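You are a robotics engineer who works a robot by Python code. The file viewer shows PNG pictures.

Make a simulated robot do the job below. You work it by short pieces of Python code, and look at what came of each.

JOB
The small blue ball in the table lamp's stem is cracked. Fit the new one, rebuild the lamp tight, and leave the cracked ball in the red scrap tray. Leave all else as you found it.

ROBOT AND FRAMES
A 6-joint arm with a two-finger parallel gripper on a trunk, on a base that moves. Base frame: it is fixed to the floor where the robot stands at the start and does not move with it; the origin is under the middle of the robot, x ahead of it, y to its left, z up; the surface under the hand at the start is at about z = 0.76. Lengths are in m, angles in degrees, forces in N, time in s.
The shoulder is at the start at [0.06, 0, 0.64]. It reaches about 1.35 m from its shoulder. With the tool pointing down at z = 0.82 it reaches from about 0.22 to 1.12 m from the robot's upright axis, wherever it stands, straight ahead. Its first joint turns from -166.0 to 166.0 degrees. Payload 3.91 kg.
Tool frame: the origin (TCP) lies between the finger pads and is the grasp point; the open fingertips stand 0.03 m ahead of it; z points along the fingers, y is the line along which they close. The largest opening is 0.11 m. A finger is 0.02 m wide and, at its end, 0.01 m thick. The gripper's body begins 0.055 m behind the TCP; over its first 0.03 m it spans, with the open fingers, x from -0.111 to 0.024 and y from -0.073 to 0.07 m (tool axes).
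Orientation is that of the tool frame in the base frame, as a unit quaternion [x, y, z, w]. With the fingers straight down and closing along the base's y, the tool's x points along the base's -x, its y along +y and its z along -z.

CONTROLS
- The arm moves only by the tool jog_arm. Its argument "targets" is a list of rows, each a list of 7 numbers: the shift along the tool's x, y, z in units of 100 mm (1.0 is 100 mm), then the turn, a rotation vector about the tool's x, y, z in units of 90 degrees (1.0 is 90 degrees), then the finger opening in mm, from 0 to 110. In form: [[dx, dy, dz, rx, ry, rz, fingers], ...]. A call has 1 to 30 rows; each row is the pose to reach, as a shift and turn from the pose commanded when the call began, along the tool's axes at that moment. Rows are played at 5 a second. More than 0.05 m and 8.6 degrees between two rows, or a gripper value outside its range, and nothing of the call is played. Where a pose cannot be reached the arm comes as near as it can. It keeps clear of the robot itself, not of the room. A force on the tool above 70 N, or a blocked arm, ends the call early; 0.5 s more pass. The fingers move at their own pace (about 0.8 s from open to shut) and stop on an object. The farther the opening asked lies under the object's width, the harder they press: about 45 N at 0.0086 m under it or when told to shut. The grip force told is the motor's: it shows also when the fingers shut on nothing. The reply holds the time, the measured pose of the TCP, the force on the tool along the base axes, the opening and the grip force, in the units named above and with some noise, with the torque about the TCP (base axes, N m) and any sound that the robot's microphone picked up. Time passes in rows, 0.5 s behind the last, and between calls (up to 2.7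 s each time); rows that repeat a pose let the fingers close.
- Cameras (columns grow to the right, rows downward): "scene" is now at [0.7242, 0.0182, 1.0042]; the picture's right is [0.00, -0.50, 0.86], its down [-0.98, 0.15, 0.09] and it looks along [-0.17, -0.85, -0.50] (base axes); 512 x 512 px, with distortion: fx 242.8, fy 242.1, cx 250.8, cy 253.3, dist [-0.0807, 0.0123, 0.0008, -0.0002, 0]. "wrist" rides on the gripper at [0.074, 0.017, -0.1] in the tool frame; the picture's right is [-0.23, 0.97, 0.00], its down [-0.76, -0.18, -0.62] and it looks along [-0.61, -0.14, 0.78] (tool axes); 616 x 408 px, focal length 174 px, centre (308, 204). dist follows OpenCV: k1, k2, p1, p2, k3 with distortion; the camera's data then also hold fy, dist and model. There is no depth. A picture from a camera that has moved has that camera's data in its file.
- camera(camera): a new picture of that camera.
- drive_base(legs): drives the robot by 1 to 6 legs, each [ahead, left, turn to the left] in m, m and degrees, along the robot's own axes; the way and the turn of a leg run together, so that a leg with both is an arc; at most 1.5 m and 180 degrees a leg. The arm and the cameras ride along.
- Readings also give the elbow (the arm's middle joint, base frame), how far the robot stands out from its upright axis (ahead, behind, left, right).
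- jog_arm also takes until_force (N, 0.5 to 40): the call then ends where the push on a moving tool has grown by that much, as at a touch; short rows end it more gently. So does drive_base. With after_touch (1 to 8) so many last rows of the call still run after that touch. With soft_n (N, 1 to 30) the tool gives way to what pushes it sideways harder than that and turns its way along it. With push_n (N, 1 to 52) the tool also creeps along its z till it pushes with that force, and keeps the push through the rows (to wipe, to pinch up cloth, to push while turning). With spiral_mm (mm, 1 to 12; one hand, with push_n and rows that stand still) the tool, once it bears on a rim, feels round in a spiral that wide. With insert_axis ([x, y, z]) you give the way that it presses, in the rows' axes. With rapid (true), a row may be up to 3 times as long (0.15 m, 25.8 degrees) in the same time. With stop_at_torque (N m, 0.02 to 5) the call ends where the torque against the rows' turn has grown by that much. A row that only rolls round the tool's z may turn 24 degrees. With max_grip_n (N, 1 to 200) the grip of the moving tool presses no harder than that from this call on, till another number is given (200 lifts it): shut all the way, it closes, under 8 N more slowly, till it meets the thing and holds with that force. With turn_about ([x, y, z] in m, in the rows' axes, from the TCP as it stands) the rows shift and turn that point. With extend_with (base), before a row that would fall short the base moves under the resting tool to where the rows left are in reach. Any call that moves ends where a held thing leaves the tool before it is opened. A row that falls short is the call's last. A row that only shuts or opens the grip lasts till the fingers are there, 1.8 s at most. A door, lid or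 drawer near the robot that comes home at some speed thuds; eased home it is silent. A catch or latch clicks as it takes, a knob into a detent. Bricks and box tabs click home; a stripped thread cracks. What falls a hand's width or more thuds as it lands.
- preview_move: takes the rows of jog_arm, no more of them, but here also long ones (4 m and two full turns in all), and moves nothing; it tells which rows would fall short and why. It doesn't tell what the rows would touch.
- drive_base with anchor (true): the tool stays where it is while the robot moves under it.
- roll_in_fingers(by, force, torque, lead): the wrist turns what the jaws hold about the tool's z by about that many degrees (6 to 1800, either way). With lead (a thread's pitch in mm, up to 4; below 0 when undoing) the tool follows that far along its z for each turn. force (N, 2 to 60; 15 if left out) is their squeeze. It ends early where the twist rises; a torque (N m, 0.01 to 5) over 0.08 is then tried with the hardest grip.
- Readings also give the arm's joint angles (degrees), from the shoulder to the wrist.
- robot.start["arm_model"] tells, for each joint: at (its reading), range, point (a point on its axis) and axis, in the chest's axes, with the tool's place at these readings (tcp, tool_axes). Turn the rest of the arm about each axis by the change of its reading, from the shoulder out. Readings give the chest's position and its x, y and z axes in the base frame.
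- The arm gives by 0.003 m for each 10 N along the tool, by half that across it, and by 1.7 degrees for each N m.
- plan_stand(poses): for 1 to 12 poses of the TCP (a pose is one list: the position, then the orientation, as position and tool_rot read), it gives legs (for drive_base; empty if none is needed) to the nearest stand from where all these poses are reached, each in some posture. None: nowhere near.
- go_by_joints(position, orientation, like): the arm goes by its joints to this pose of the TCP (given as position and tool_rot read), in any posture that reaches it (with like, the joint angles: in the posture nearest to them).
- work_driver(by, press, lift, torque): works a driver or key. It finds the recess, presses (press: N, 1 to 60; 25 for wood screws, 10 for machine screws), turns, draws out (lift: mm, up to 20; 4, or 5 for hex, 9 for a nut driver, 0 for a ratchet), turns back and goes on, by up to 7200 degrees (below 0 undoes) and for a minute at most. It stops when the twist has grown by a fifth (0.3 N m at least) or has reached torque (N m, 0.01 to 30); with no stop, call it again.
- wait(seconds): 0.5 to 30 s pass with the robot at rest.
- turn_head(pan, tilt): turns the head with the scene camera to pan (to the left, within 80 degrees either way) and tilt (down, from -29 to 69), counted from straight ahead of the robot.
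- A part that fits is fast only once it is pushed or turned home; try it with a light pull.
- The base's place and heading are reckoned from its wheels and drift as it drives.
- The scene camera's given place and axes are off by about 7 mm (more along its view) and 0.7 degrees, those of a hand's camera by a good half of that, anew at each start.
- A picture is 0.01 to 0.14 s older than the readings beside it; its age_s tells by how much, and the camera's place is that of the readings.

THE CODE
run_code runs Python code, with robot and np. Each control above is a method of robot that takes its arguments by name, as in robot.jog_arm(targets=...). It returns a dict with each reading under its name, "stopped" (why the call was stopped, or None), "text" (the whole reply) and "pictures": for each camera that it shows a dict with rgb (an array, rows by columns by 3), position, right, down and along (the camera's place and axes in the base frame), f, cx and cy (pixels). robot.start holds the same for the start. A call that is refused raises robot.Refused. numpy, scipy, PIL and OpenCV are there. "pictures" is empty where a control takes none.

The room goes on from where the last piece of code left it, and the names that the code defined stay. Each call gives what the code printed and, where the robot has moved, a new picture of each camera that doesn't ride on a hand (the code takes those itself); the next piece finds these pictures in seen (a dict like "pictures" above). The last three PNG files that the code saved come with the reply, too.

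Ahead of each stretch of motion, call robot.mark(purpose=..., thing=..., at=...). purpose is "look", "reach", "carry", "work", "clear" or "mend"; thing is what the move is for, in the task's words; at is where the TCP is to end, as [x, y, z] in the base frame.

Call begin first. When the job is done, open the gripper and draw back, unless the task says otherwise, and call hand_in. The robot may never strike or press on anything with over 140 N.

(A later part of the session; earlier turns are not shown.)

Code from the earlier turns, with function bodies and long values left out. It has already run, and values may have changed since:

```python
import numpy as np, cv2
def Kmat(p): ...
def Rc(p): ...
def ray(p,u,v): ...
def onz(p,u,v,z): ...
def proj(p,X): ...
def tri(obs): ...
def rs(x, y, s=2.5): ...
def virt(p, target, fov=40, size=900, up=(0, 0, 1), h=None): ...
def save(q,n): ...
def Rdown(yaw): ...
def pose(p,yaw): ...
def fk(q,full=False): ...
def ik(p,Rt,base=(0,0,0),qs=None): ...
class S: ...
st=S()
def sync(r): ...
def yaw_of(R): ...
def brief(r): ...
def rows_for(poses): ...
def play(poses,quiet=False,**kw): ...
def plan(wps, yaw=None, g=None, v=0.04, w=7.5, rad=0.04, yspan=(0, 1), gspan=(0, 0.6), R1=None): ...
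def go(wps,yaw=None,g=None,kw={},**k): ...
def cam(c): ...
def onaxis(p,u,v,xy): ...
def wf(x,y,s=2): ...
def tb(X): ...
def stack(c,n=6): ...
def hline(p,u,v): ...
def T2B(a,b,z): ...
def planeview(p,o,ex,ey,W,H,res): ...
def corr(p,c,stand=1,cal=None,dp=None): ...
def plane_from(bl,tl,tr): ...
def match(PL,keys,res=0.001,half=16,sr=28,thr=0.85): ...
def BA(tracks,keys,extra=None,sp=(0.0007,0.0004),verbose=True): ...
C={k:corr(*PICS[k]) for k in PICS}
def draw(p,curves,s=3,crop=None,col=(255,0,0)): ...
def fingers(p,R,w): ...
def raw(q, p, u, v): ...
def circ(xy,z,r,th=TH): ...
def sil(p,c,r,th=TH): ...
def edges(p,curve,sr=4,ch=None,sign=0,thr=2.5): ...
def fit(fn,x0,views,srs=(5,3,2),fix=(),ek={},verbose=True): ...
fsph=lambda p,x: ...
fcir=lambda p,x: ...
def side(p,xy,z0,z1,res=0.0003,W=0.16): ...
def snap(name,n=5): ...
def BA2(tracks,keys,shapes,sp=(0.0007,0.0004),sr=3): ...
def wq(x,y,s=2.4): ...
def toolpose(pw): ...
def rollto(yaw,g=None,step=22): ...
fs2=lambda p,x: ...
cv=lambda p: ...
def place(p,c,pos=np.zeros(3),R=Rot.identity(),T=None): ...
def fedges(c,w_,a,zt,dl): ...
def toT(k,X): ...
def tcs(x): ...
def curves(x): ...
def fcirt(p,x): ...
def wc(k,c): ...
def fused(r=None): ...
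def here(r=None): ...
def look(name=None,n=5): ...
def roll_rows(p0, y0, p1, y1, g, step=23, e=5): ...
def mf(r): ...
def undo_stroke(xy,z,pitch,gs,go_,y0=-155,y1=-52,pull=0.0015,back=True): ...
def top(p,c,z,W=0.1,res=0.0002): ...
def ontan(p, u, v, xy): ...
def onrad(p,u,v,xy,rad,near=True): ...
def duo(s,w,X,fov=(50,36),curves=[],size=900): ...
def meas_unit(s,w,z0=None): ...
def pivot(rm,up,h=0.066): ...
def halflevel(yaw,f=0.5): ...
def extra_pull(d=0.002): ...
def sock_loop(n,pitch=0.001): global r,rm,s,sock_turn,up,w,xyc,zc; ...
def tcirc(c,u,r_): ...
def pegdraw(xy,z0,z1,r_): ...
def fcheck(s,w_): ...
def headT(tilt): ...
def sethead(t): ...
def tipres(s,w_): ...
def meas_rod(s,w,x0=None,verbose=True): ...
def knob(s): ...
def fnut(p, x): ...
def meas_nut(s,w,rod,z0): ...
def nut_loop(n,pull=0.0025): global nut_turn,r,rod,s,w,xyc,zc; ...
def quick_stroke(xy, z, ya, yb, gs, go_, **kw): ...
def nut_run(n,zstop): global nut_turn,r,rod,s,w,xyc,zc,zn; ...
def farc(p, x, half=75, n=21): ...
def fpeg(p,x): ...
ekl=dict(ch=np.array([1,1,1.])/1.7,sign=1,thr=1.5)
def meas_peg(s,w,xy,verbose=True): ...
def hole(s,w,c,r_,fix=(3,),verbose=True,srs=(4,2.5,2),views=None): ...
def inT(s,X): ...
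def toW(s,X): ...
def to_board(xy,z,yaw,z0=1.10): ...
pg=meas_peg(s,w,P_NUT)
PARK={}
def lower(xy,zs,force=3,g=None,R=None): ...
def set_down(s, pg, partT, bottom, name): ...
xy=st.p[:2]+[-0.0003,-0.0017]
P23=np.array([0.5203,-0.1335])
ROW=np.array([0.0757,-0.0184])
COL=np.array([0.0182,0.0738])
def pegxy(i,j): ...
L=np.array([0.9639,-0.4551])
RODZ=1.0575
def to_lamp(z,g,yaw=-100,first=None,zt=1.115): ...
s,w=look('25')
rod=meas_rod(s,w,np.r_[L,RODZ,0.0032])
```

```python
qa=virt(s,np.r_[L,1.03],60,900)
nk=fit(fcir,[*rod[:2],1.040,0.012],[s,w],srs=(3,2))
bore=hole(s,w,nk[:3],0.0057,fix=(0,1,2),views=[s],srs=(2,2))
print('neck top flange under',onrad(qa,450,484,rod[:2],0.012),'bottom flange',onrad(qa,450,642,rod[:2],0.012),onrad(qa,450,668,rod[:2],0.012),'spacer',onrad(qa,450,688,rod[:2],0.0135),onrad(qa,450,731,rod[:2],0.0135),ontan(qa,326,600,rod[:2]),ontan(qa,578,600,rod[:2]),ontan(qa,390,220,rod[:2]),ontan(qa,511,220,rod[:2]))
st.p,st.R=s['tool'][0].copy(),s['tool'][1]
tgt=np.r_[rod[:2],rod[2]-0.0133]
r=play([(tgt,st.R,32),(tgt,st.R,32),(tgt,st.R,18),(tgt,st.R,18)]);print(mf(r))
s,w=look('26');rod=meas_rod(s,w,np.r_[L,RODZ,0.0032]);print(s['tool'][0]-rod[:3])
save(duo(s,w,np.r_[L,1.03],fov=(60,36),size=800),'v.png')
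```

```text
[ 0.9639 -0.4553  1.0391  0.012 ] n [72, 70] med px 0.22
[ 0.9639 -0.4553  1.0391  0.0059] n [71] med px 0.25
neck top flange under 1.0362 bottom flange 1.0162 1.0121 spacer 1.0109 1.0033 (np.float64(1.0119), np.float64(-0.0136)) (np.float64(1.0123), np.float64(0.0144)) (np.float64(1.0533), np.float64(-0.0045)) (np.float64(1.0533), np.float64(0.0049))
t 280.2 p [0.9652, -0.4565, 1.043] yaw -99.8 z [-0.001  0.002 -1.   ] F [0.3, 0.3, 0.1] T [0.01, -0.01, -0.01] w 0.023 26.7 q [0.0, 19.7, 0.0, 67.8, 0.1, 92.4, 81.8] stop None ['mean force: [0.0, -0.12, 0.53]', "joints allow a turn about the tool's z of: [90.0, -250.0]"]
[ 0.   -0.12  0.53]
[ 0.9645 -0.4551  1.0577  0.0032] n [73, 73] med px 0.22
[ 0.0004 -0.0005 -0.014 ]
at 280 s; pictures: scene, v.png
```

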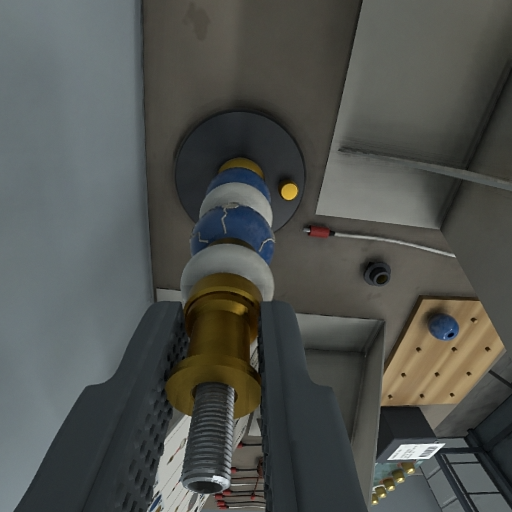

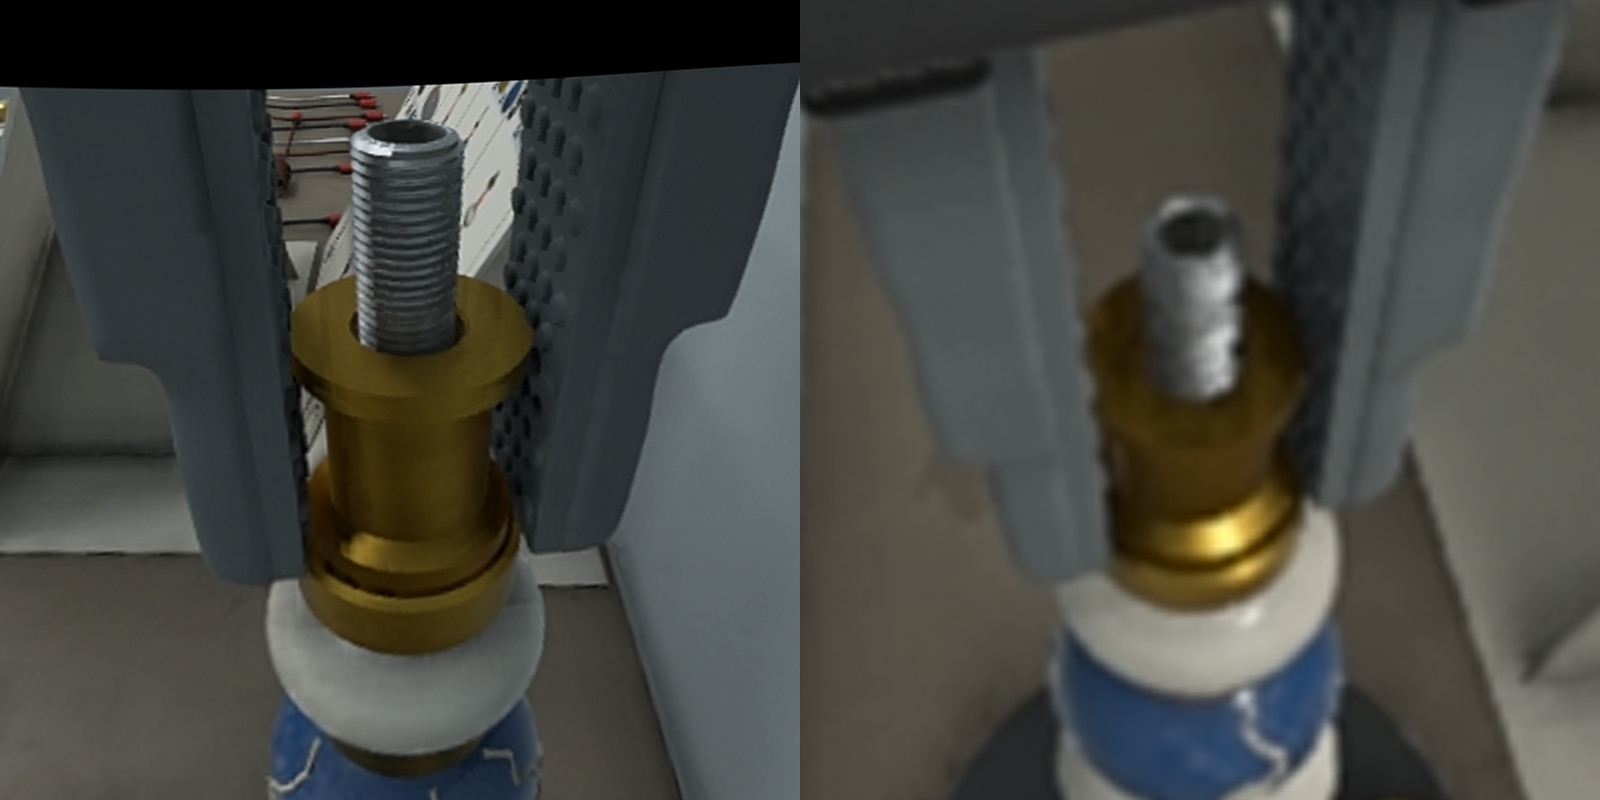

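```python
def lift_rows(z1,step=0.011):
    n=max(2,int(np.ceil((z1-st.p[2])/step)));p0=st.p.copy()
    return [(np.r_[p0[:2],p0[2]+(z1-p0[2])*u],st.R,st.g) for u in np.r_[0.35/n,np.arange(1,n+1)/n]]
def off_rod_to(xy,bottom,yaw=-90,hover=0.005):
    z1=RODZ+bottom+0.005;pre=lift_rows(z1);keep=st.p.copy();st.p=pre[-1][0].copy()
    pl=plan([np.r_[st.p[:2],z1+0.025],T2B(0.38,-0.05,z1+0.02),np.r_[xy,0.93],np.r_[xy,0.7805+hover+bottom]],yaw=yaw,v=0.04,rad=[0.02,0.1,0.06])
    st.p=keep
    if len(pre)+len(pl)<=30: return play(pre+pl)
    r=play(pre,quiet=True)
    if r['stopped']: brief(r);return r
    return play(pl)
def trim_down(xy,partT,bottom,name):
    p,R=fused();st.p,st.R=p.copy(),R
    ax_=p+R.apply([partT[0],partT[1],bottom]);d=xy-ax_[:2];print('trim',d*1000,'gap %.4f'%(ax_[2]-0.7805))
    zc_=0.7725+bottom;z0=p[2];zs=[z0-0.001]+list(np.arange(z0-0.003,zc_-0.005,-0.0025))
    r=lower(p[:2]+d,zs,force=4);p,R=fused();dz=p[2]-zc_;print('landed %.4f from the expected height'%dz,p[:2]-xy)
    PARK[name]=(xy.copy(),p,yaw_of(R));return r,dz
NECK_T=inT(s,np.r_[nk[:2]+rod[:2]-[0.9637,-0.4553],rod[2]-0.0183]);print(NECK_T)
st.p,st.R=s['tool'][0].copy(),s['tool'][1]
robot.mark(purpose='carry',thing='brass neck',at=[*pegxy(2,2),0.803])
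r=off_rod_to(pegxy(2,2),0.0304)
s,w=look('27');h=hole(s,w,toW(s,NECK_T),0.0059);print(inT(s,h[:3]),s['tool'][0])
save(duo(s,w,np.r_[pegxy(2,2),0.795],fov=(60,36),curves=[circ(h[:2],*h[2:])],size=800),'v.png')
```

```text
[ 0.0005 -0.0003  0.0043]
t 286.2 p [0.5413, -0.059, 0.8156] yaw -90.5 z [ 0.  0. -1.] F [0.3, 0.7, -0.1] T [0.01, 0.0, 0.03] w 0.0229 26.4 q [-42.8, -19.3, 0.0, 134.7, -0.1, 64.4, 115.1] stop None ["joints allow a turn about the tool's z of: [50.0, -280.0]"]
[ 0.5407 -0.0583  0.8111  0.0059] n [73, 68] med px 0.24
[ 0.     -0.0001  0.0042] [ 0.5408 -0.0583  0.8152]
at 286 s; pictures: scene, v.png
```

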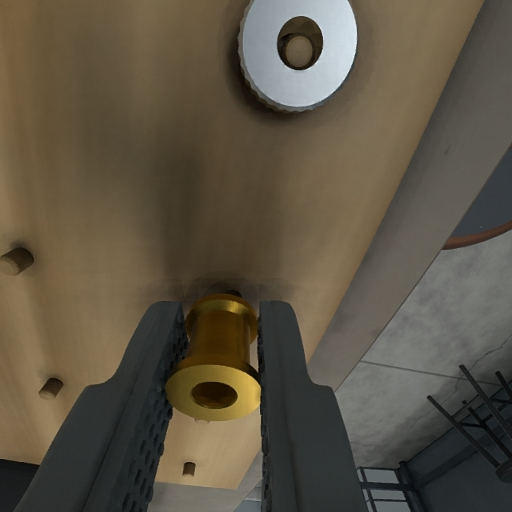

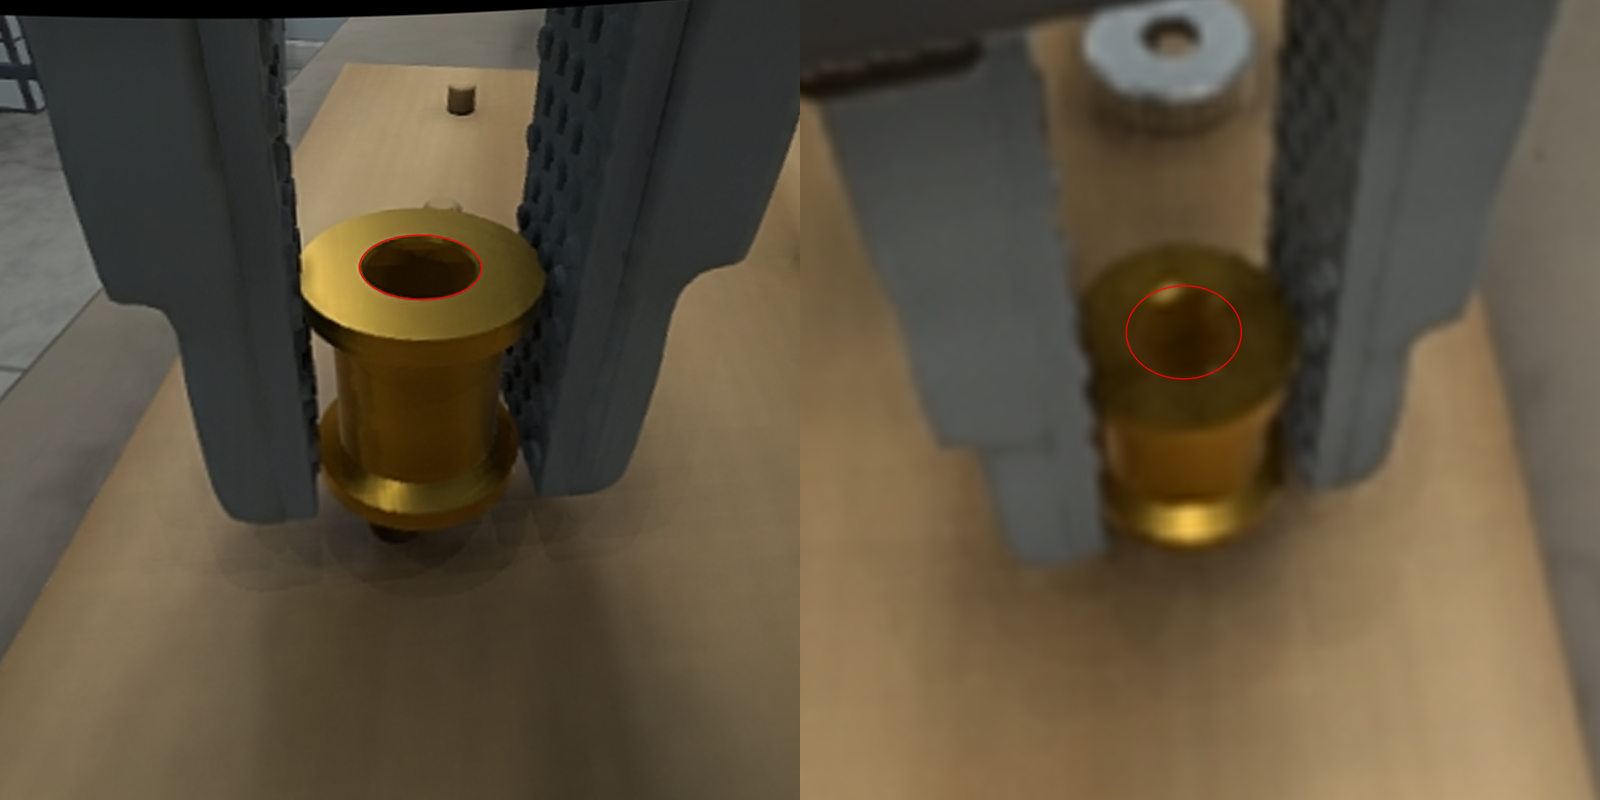

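```python
print(fit(farc,[*pegxy(2,2),0.7725,0.0039],[s],srs=(3,2),fix=(2,3),ek=ekl,verbose=False),pegxy(2,2),hole(s,w,[*P23,0.7827],0.0049,verbose=False))
r,dz=trim_down(pegxy(2,2),[0,-0.0001],0.0304,'neck')
if abs(dz)<0.002:
    robot.mark(purpose='clear',thing='brass neck',at=[*st.p[:2],0.86])
    here();r=play([(st.p.copy(),st.R,36)],quiet=True)
    robot.mark(purpose='reach',thing='upper brass spacer',at=[*L,1.034])
    r=to_lamp(1.038,39)
    s,w=look('28');rod=meas_rod(s,w,np.r_[L,RODZ,0.0032]);print(s['tool'][0]-rod[:3])
    sp=fit(fcir,[*rod[:2],1.0131,0.0128],[s,w],srs=(3,2))
    save(duo(s,w,np.r_[L,1.02],fov=(60,36),size=900,curves=[circ(sp[:2],*sp[2:])]),'v.png')
```

```text
[ 0.5383 -0.0586  0.7725  0.0039] [ 0.5385 -0.0597] [ 0.5204 -0.1334  0.7832  0.0049]
trim [-2.2102 -1.3793] gap 0.0043
t 288.4 p [0.5384, -0.0608, 0.8025] yaw -90.6 z [ 0.  0. -1.] F [0.8, -0.4, -0.1] T [0.01, -0.01, -0.01] w 0.0229 26.2 q [-42.8, -19.1, 0.0, 136.0, -0.1, 63.0, 115.1] stop stopped in row 7: the force on the tool changed by as much as was asked; the commanded pose now lies on the row's line, as far along as the tool got ["joints allow a turn about the tool's z of: [50.0, -280.0]", "stopped in row 7: the force on the tool changed by as much as was asked; the commanded pose now lies on the row's line, as far along as the tool got"]
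landed -0.0001 from the expected height [-0.0004  0.0001]
t 293.9 p [0.9652, -0.4541, 1.0366] yaw -99.8 z [-0.    -0.003 -1.   ] F [0.6, -0.6, 0.1] T [-0.01, 0.0, 0.02] w 0.0391 0.0 q [-0.2, 19.5, 0.0, 68.8, -0.1, 91.3, 81.7] stop None ["joints allow a turn about the tool's z of: [90.0, -250.0]"]
[-0.762  -4.0431 -2.9696  0.1587] n [0, 73] med px 0.04
[1.727  3.5894 4.0065]
numpy/_core/fromnumeric.py:3860: RuntimeWarning: Mean of empty slice.
  return _methods._mean(a, axis=axis, dtype=dtype,
numpy/_core/_methods.py:144: RuntimeWarning: invalid value encountered in scalar divide
  ret = ret.dtype.type(ret / rcount)
[-0.762  -4.0431  1.0131  0.0128] n [0, 0] med px nan
at 294 s; pictures: scene, v.png
```

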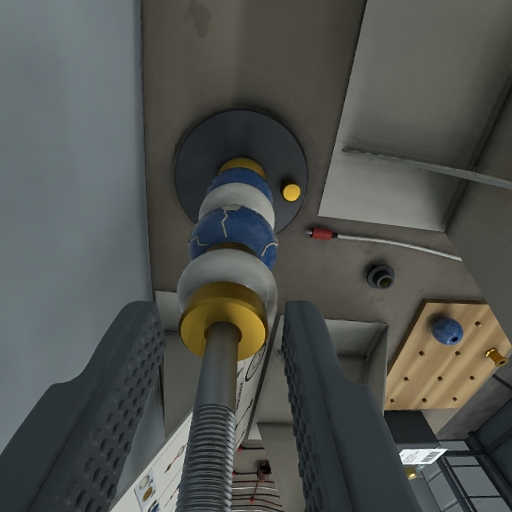

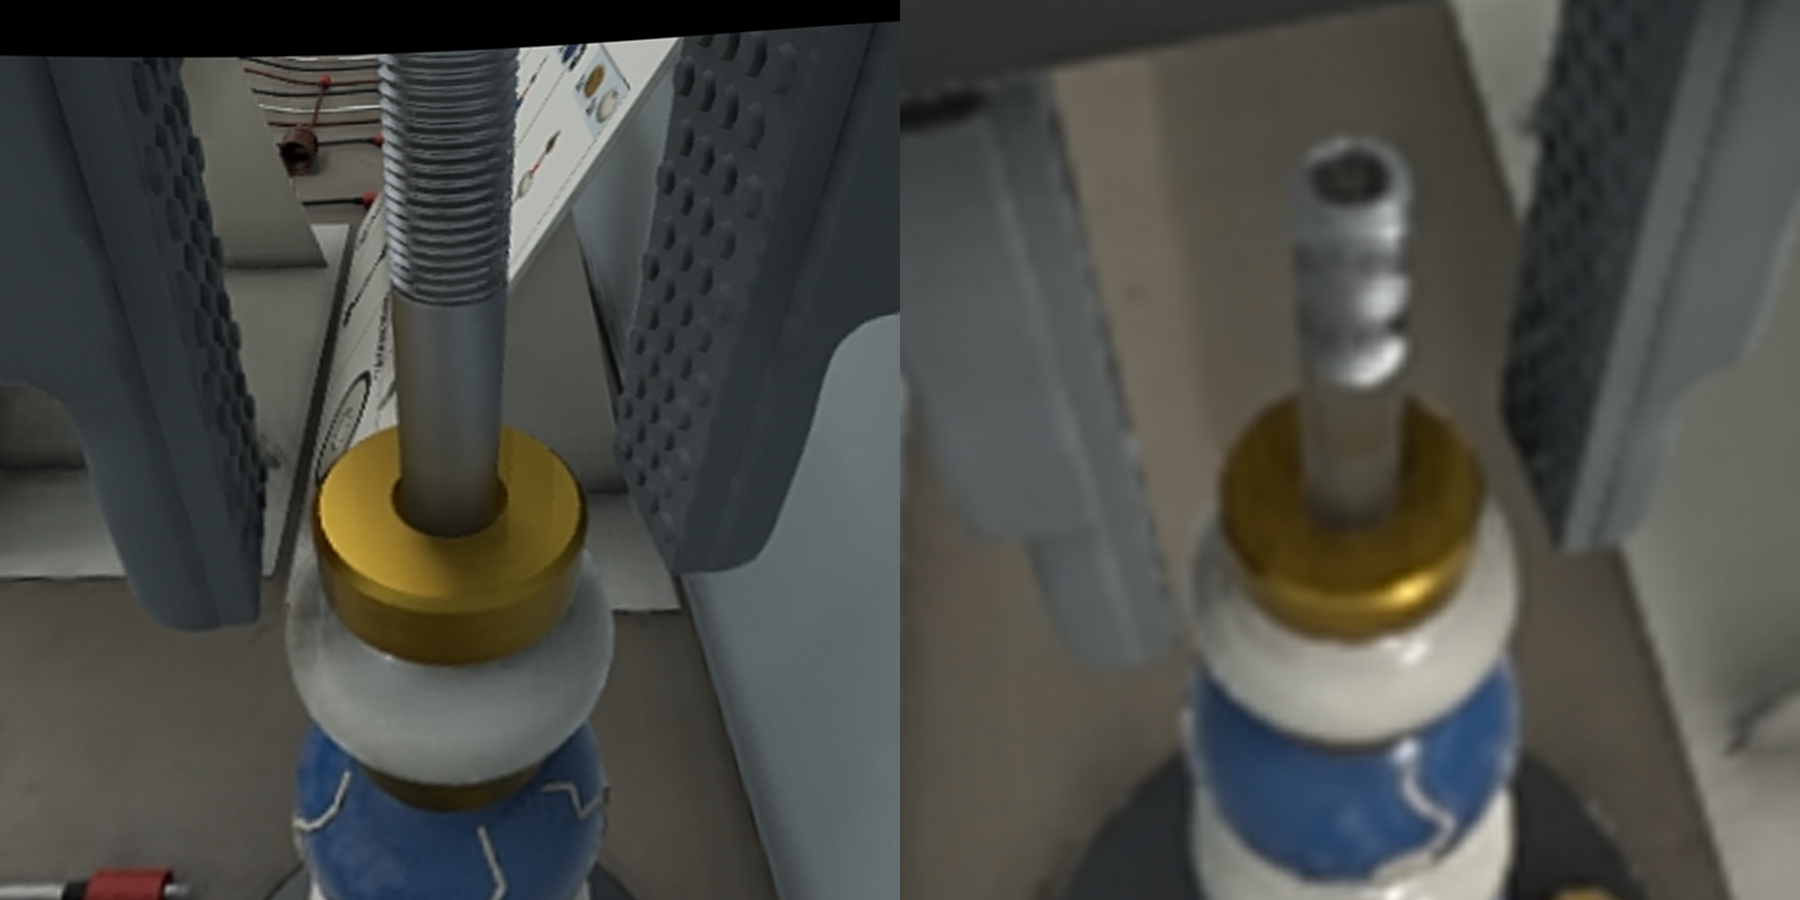

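```python
ekb=dict(ch=np.array([1,0.5,-1.5])/1.8,sign=-1,thr=1.5)   # brass inside, other outside
def fspacer(p,x): # outline of a 27 x 10 mm spacer with its top at x[2]
    a=np.arctan2(*(p['position'][:2]-x[:2])[::-1])
    return np.vstack([circ(x[:2],x[2]-0.009,x[3],a+np.radians(np.linspace(-70,70,21))),circ(x[:2],x[2]-0.0008,x[3]-0.0002,a+np.radians(np.linspace(95,150,9))),circ(x[:2],x[2]-0.0008,x[3]-0.0002,a+np.radians(np.linspace(210,265,9)))])
sp=fit(fspacer,[*L,1.0131,0.0138],[s,w],srs=(4,2,2),ek=ekb)
save(np.hstack([draw(virt(p,np.r_[L,1.01],f,700),[fspacer(p,sp)],1) for p,f in((s,40),(w,24))]),'v.png')
def grip_at(tgt,go_,gs):
    here();r=play([(tgt,st.R,go_),(tgt,st.R,go_),(tgt,st.R,gs),(tgt,st.R,gs)]);print(mf(r));return r
assert np.linalg.norm(sp[:2]-L)<0.0012
r=grip_at(np.r_[(sp[:2]+L)/2,1.034],36,22)
assert 0.025<r['gripper_width']<0.028
zg=here()[2];botA=zg-1.0031;print('bottom',botA)
robot.mark(purpose='carry',thing='upper brass spacer',at=[*pegxy(1,2),0.803])
r=off_rod_to(pegxy(1,2),botA)
s,w=look('29');h=hole(s,w,toW(s,[0,0,botA-0.010]),0.0059);print(inT(s,h[:3]),s['tool'][0])
save(duo(s,w,np.r_[pegxy(1,2),0.79],fov=(50,32),curves=[circ(h[:2],*h[2:])],size=800),'v2.png')
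```

```text
[ 0.9638 -0.4554  1.0142  0.0137] n [39, 39] med px 0.30
t 295.1 p [0.9643, -0.4559, 1.0346] yaw -99.8 z [-0.002 -0.001 -1.   ] F [-0.4, -0.2, 1.7] T [0.0, -0.05, 0.0] w 0.0265 22.0 q [-0.1, 19.5, 0.0, 69.1, 0.0, 91.2, 81.6] stop None ['mean force: [0.06, -0.26, 0.62]', "joints allow a turn about the tool's z of: [90.0, -250.0]"]
[ 0.06 -0.26  0.62]
bottom 0.03117538371902162
t 301.5 p [0.6143, -0.0765, 0.8171] yaw -90.2 z [-0.003  0.    -1.   ] F [-0.6, 0.5, -0.5] T [-0.02, 0.04, 0.05] w 0.0265 22.6 q [-36.4, -12.7, 0.0, 129.5, 0.0, 63.2, 108.3] stop None ["joints allow a turn about the tool's z of: [60.0, -280.0]"]
[ 0.6141 -0.076   0.7962  0.0059] n [73, 38] med px 0.21
[0.0006 0.     0.0212] [ 0.614  -0.0766  0.8173]
at 302 s; pictures: scene, v.png, v2.png
```

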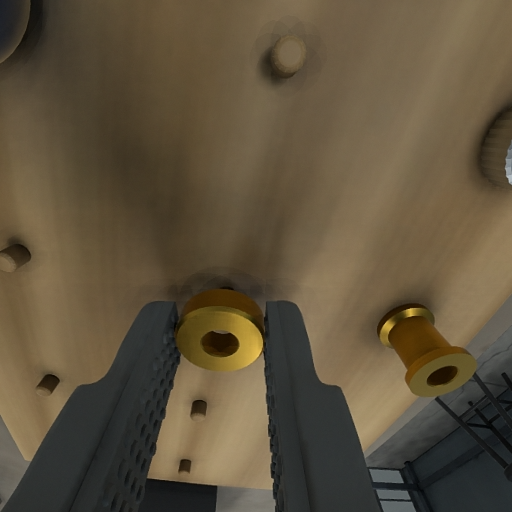

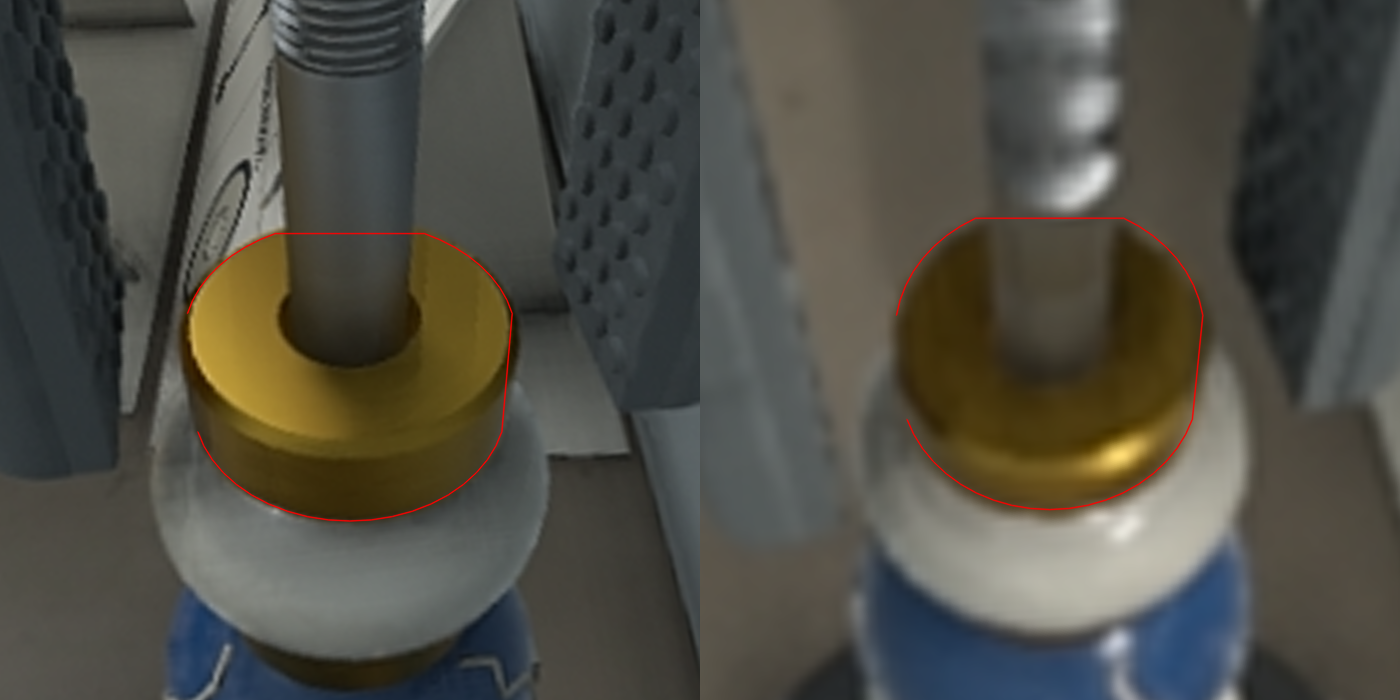

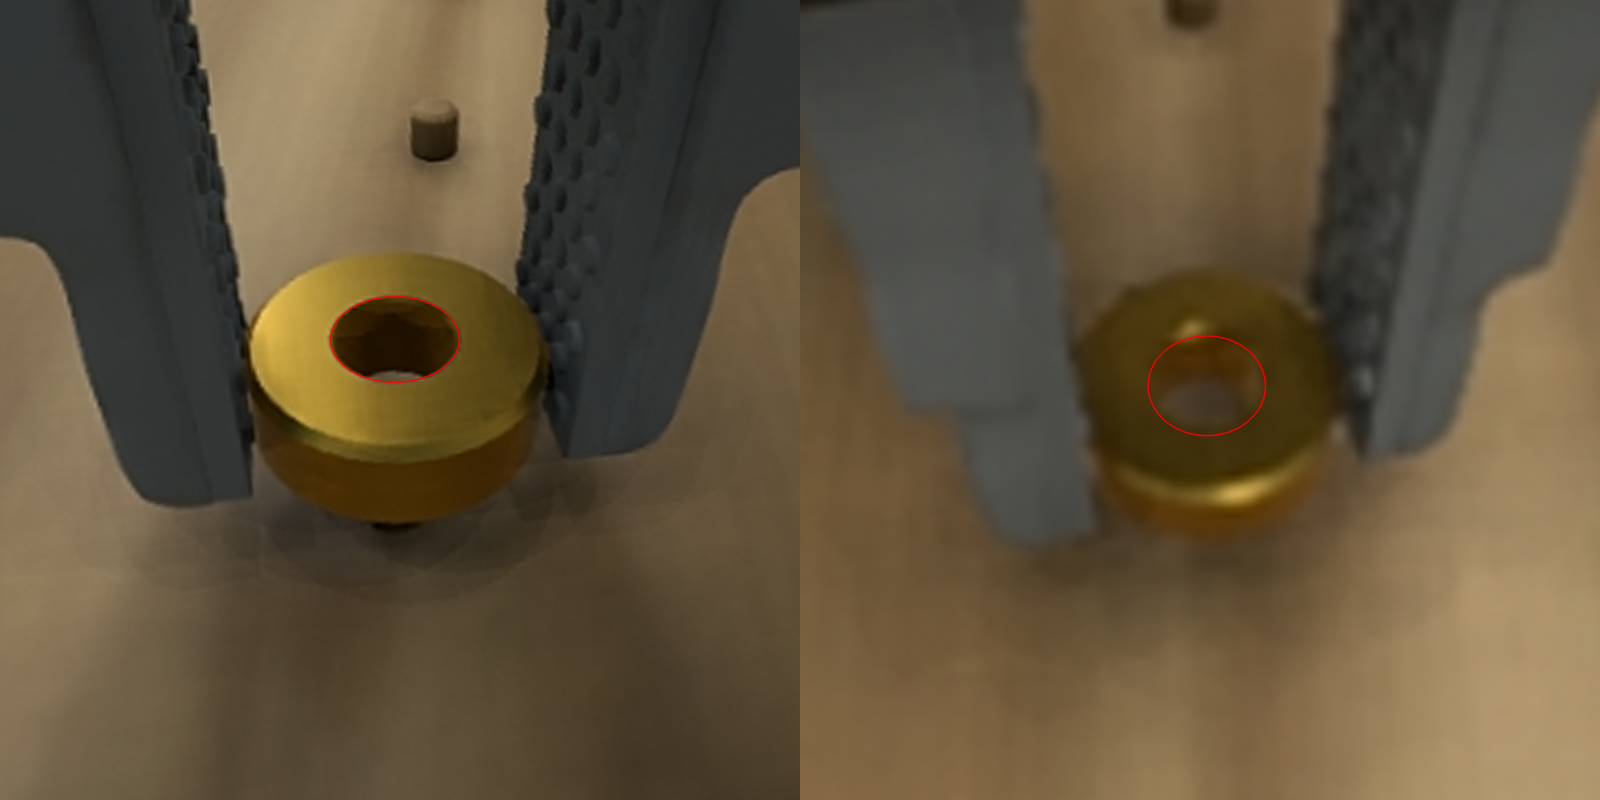

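```python
r,dz=trim_down(pegxy(1,2),[0.0002,0],0.0308,'spacerA')
assert abs(dz)<0.002
robot.mark(purpose='clear',thing='upper brass spacer',at=[*st.p[:2],0.86])
here();r=play([(st.p.copy(),st.R,38)],quiet=True)
robot.mark(purpose='reach',thing='small white disc',at=[*L,1.015])
r=to_lamp(1.017,49)
s,w=look('30');print(s['tool'][0])
def fell(p,x): # silhouette of an upright spheroid: centre x[:3], radii x[3] (across), x[4] (up)
    Sc=np.array([x[3],x[3],x[4]]);q=dict(position=(p['position']-x[:3])/Sc);return x[:3]+sil(q,np.zeros(3),1.0)*Sc
dk=fit(fell,[*L,0.993,0.0185,0.0115],[s,w],srs=(4,2,2))
save(duo(s,w,np.r_[L,1.0],fov=(60,36),size=900),'v.png')
save(np.hstack([draw(virt(p,np.r_[L,0.993],f,700),[fell(p,dk)],1) for p,f in((s,44),(w,26))]),'v2.png')
```

```text
trim [ 0.1933 -1.6568] gap 0.0060
t 303.3 p [0.6143, -0.0787, 0.8097] yaw -90.2 z [-0.003  0.    -1.   ] F [0.5, 0.5, -0.5] T [0.01, -0.04, 0.0] w 0.0265 22.4 q [-36.1, -12.5, 0.0, 130.1, 0.0, 62.4, 108.1] stop stopped in row 7: the force on the tool changed by as much as was asked; the commanded pose now lies on the row's line, as far along as the tool got ["joints allow a turn about the tool's z of: [60.0, -280.0]", "stopped in row 7: the force on the tool changed by as much as was asked; the commanded pose now lies on the row's line, as far along as the tool got"]
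landed 0.0069 from the expected height [ 0.0001 -0.0005]
Traceback (most recent call last):
  File "code68", line 3, in <module>
    assert abs(dz)<0.002
           ^^^^^^^^^^^^^
AssertionError
at 303 s; pictures: scene
```

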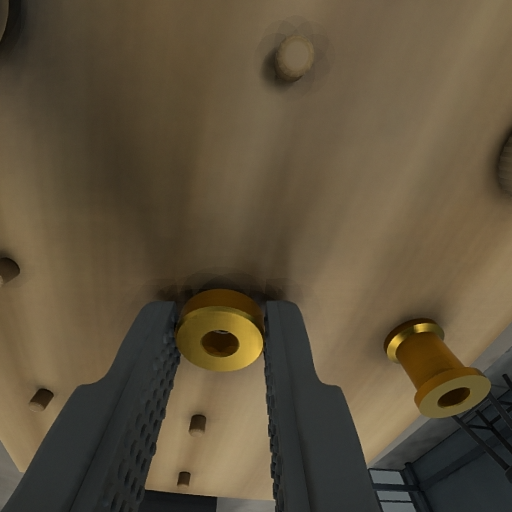

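```python
s,w=look('30');print(s['tool'][0])
for k in('27','29','30'):
    s_=C[k+'s']
    for ij in((1,3),(1,2),(0,2),(1,1),(2,1)):
        X0=np.r_[pegxy(*ij),0.7725];uv=proj(s_,X0)[0]
        if not(12<uv[0]<500 and 8<uv[1]<504): continue
        fn=farc if (ij==(1,2) and k!='27') else fpeg
        x=fit(fn,[*X0,0.0039],[s_],srs=(6,4,2,2),fix=(2,3),ek=ekl,verbose=False)
        print(k,ij,uv.round(),x[:2],np.round((x[:2]-X0[:2])*1000,1))
X0=np.r_[pegxy(1,2),0.7805]
im=np.hstack([draw(virt(p,X0+[0,0,0.005],f,900),[circ(X0[:2],0.7805,0.0027),circ(X0[:2],0.7725,0.0039)],1) for p,f in((s,30),(w,18))])
save((np.clip(im/255.,0,1)**0.6*255).astype(np.uint8),'v.png')
save(np.hstack([draw(virt(C[k],np.r_[pegxy(*ij),0.777],14,500),pegdraw(pegxy(*ij),0.7725,0.7793,0.0039),1) for k,ij in(('30s',(1,3)),('29s',(1,3)),('27s',(1,2)),('23s',(1,2)))]),'v2.png')
```

```text
[ 0.6143 -0.0786  0.8102]
27 (1, 2) [ 22. 255.] [ 0.6142 -0.0774] [-0.   0.7]
27 (1, 1) [ 55. 381.] [ 0.6324 -0.0036] [0.  0.7]
27 (2, 1) [203. 406.] [0.5565 0.0144] [-0.2  0.3]
29 (1, 3) [282.  59.] [ 0.5966 -0.1508] [0.6 1.1]
29 (1, 2) [225. 292.] [ 0.614  -0.0771] [-0.2  1. ]
29 (0, 2) [ 20. 251.] [ 0.69   -0.0958] [0.1 0.7]
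29 (1, 1) [199. 402.] [ 0.6322 -0.0027] [-0.2  1.6]
29 (2, 1) [331. 417.] [0.5567 0.0141] [0. 0.]
30 (1, 3) [287.  60.] [ 0.5974 -0.1503] [1.4 1.6]
30 (1, 2) [224. 308.] [ 0.6137 -0.0763] [-0.5  1.8]
30 (1, 1) [197. 417.] [ 0.6319 -0.0033] [-0.5  1. ]
30 (2, 1) [335. 431.] [0.5228 0.0989] [-33.9  84.8]
at 303 s; pictures: v.png, v2.png
```

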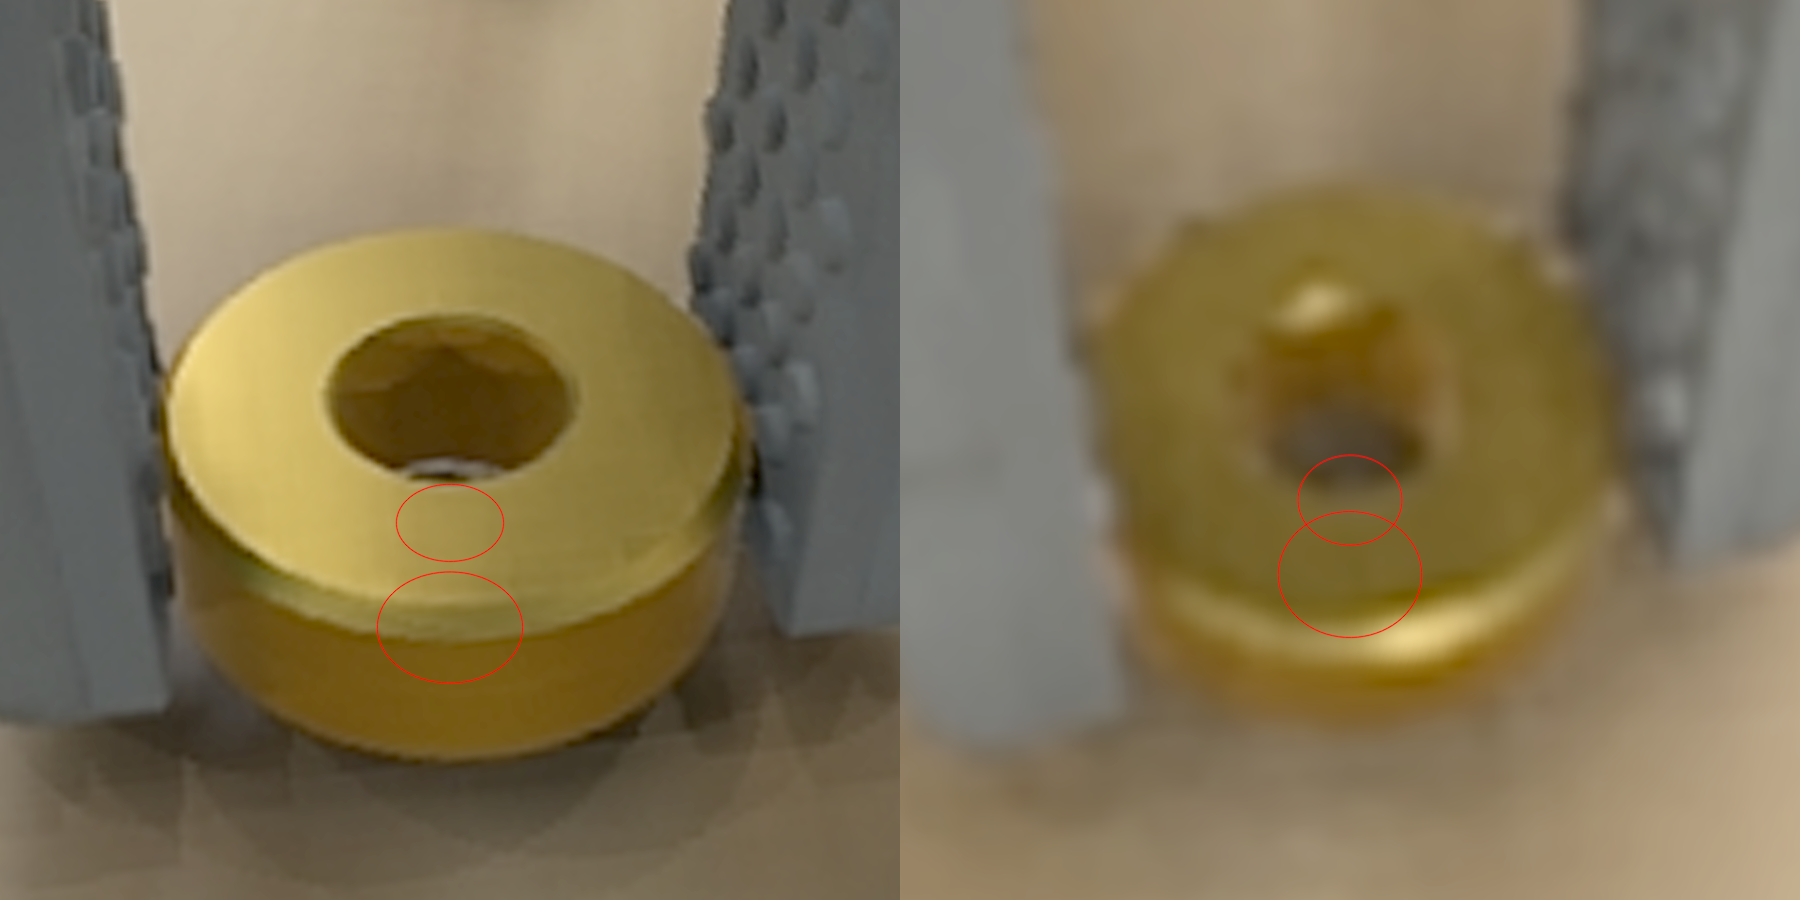

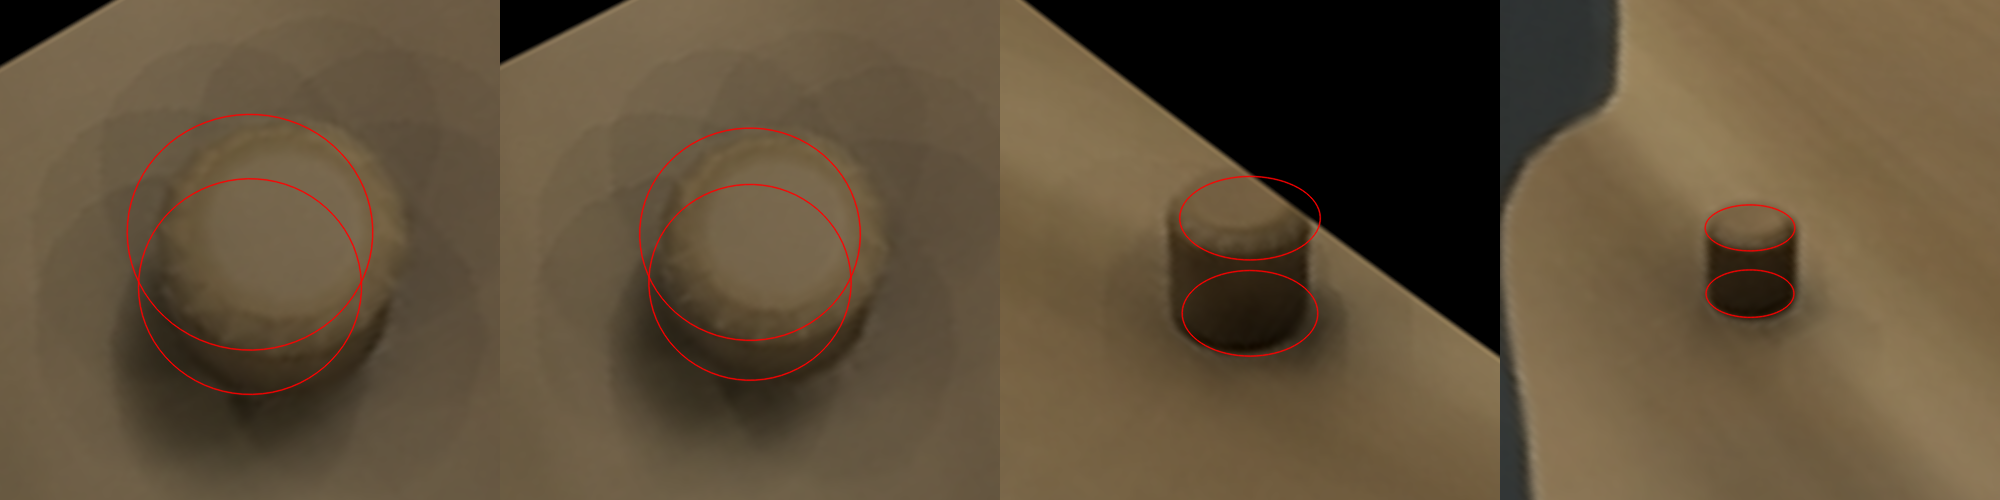

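```python
PG={(2,3):np.array([0.5203,-0.1335]),(2,2):np.array([0.5384,-0.0592]),(1,2):np.array([0.6141,-0.0772]),(1,3):np.array([0.5962,-0.1513]),(0,2):np.array([0.6900,-0.0957])}
def pegxy(i,j): return PG[(i,j)].copy()
st.p,st.R=s['tool'][0].copy(),s['tool'][1]
r=lower(st.p[:2]+[-0.0001,0.0014],[0.8102,0.8085,0.8065,0.8045,0.8025,0.8005,0.7985],force=4)
p,R=fused();print(p);PARK['spacerA']=(pegxy(1,2),p,-90)
assert abs(p[2]-0.8033)<0.002
robot.mark(purpose='clear',thing='upper brass spacer',at=[*st.p[:2],0.86])
here();r=play([(st.p.copy(),st.R,38)],quiet=True)
robot.mark(purpose='reach',thing='small white disc',at=[*L,1.015])
r=to_lamp(1.017,49)
s,w=look('31');print(s['tool'][0])
def fell(p,x): # silhouette of an upright spheroid: centre x[:3], radii x[3] (across), x[4] (up)
    Sc=np.array([x[3],x[3],x[4]]);q=dict(position=(p['position']-x[:3])/Sc);return x[:3]+sil(q,np.zeros(3),1.0)*Sc
dk=fit(fell,[*L,0.993,0.0185,0.0115],[s,w],srs=(4,2,2))
save(np.hstack([draw(virt(p,np.r_[L,0.998],f,900),[fell(p,dk)],1) for p,f in((s,56),(w,34))]),'v2.png')
```

```text
t 305.3 p [0.6138, -0.0775, 0.8038] yaw -90.2 z [-0.003  0.    -1.   ] F [0.3, 0.8, 1.6] T [0.01, -0.03, 0.0] w 0.0265 22.2 q [-36.3, -12.1, 0.0, 130.5, 0.0, 61.6, 108.3] stop stopped in row 7: the force on the tool changed by as much as was asked; the commanded pose now lies on the row's line, as far along as the tool got ["joints allow a turn about the tool's z of: [60.0, -280.0]", "stopped in row 7: the force on the tool changed by as much as was asked; the commanded pose now lies on the row's line, as far along as the tool got"]
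[ 0.6147 -0.0771  0.8036]
t 311.0 p [0.9622, -0.4575, 1.0164] yaw -99.8 z [ 0.     0.006 -1.   ] F [0.4, -1.0, -0.5] T [0.03, -0.01, -0.03] w 0.0489 0.1 q [0.2, 19.2, 0.0, 71.2, 0.3, 89.3, 81.5] stop None ["joints allow a turn about the tool's z of: [90.0, -250.0]"]
[ 0.9626 -0.457   1.0167]
[ 0.9637 -0.4551  0.9934  0.0189  0.0131] n [67, 67] med px 0.19
at 311 s; pictures: scene, v2.png
```

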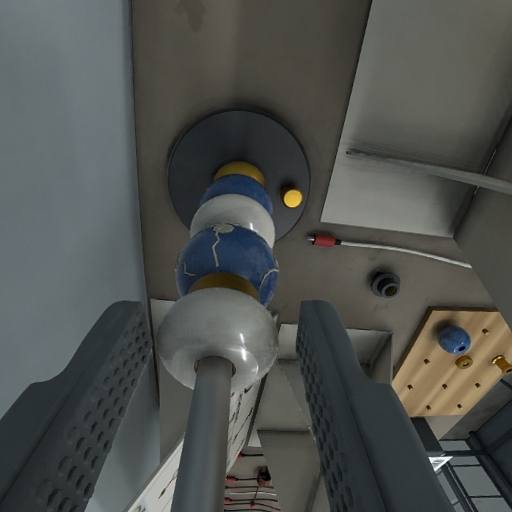

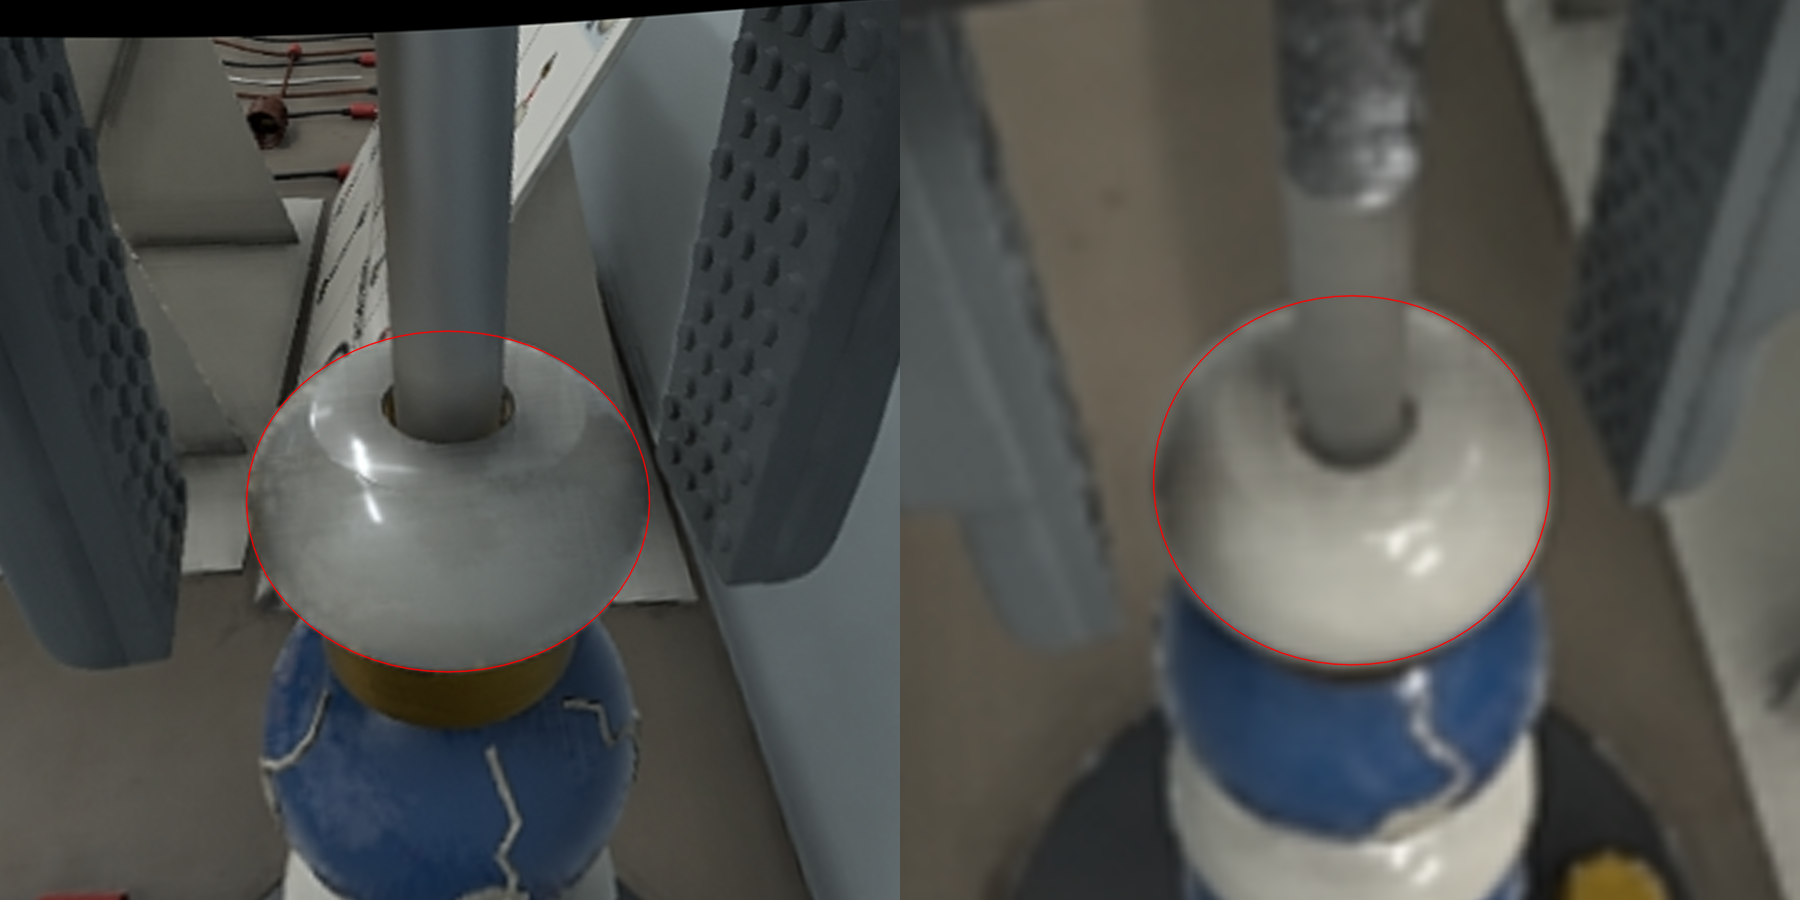

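```python
r=grip_at(np.r_[dk[:2],1.015],46,32)
assert 0.035<r['gripper_width']<0.039
s,w=look('32');dk=fit(fell,dk,[s,w],srs=(3,2),fix=(3,4));DISC_T=inT(s,dk[:3]);print(DISC_T);botD=DISC_T[2]+0.0103
here();robot.mark(purpose='carry',thing='small white disc',at=[*pegxy(1,3),0.804])
r=off_rod_to(pegxy(1,3),botD)
s,w=look('33');dk2=fit(fell,np.r_[toW(s,DISC_T),dk[3:]],[s,w],srs=(3,2),fix=(3,4));h=hole(s,w,toW(s,DISC_T-[0,0,0.0103]),0.0059);print(inT(s,dk2[:3]),inT(s,h[:3]),s['tool'][0])
save(duo(s,w,np.r_[pegxy(1,3),0.795],fov=(56,34),curves=[circ(h[:2],*h[2:])],size=800),'v2.png')
```

```text
t 312.3 p [0.9641, -0.4558, 1.0154] yaw -99.8 z [ 0.     0.006 -1.   ] F [-0.5, -0.3, 0.6] T [0.03, -0.01, 0.04] w 0.0365 20.3 q [-0.1, 19.4, 0.0, 71.2, 0.3, 89.3, 81.7] stop None ['mean force: [0.23, 0.12, 0.16]', "joints allow a turn about the tool's z of: [90.0, -250.0]"]
[0.23 0.12 0.16]
[ 0.964  -0.4557  0.9934  0.0189  0.0131] n [66, 69] med px 0.21
[-0.0013 -0.0001  0.0215]
t 318.4 p [0.5981, -0.1473, 0.8157] yaw -90.2 z [ 0.004 -0.004 -1.   ] F [0.7, -0.8, -1.3] T [-0.02, -0.04, 0.0] w 0.0365 20.3 q [-27.4, -16.2, 0.0, 132.5, -0.2, 63.5, 99.4] stop None ["joints allow a turn about the tool's z of: [70.0, -270.0]"]
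[ 0.5981 -0.1492  0.7941  0.0189  0.0131] n [73, 73] med px 0.20
[ 0.598  -0.149   0.8041  0.0059] n [73, 73] med px 0.40
[-0.0013  0.      0.0215] [-0.0011 -0.0001  0.0116] [ 0.5981 -0.1478  0.8156]
at 318 s; pictures: scene, v2.png
```

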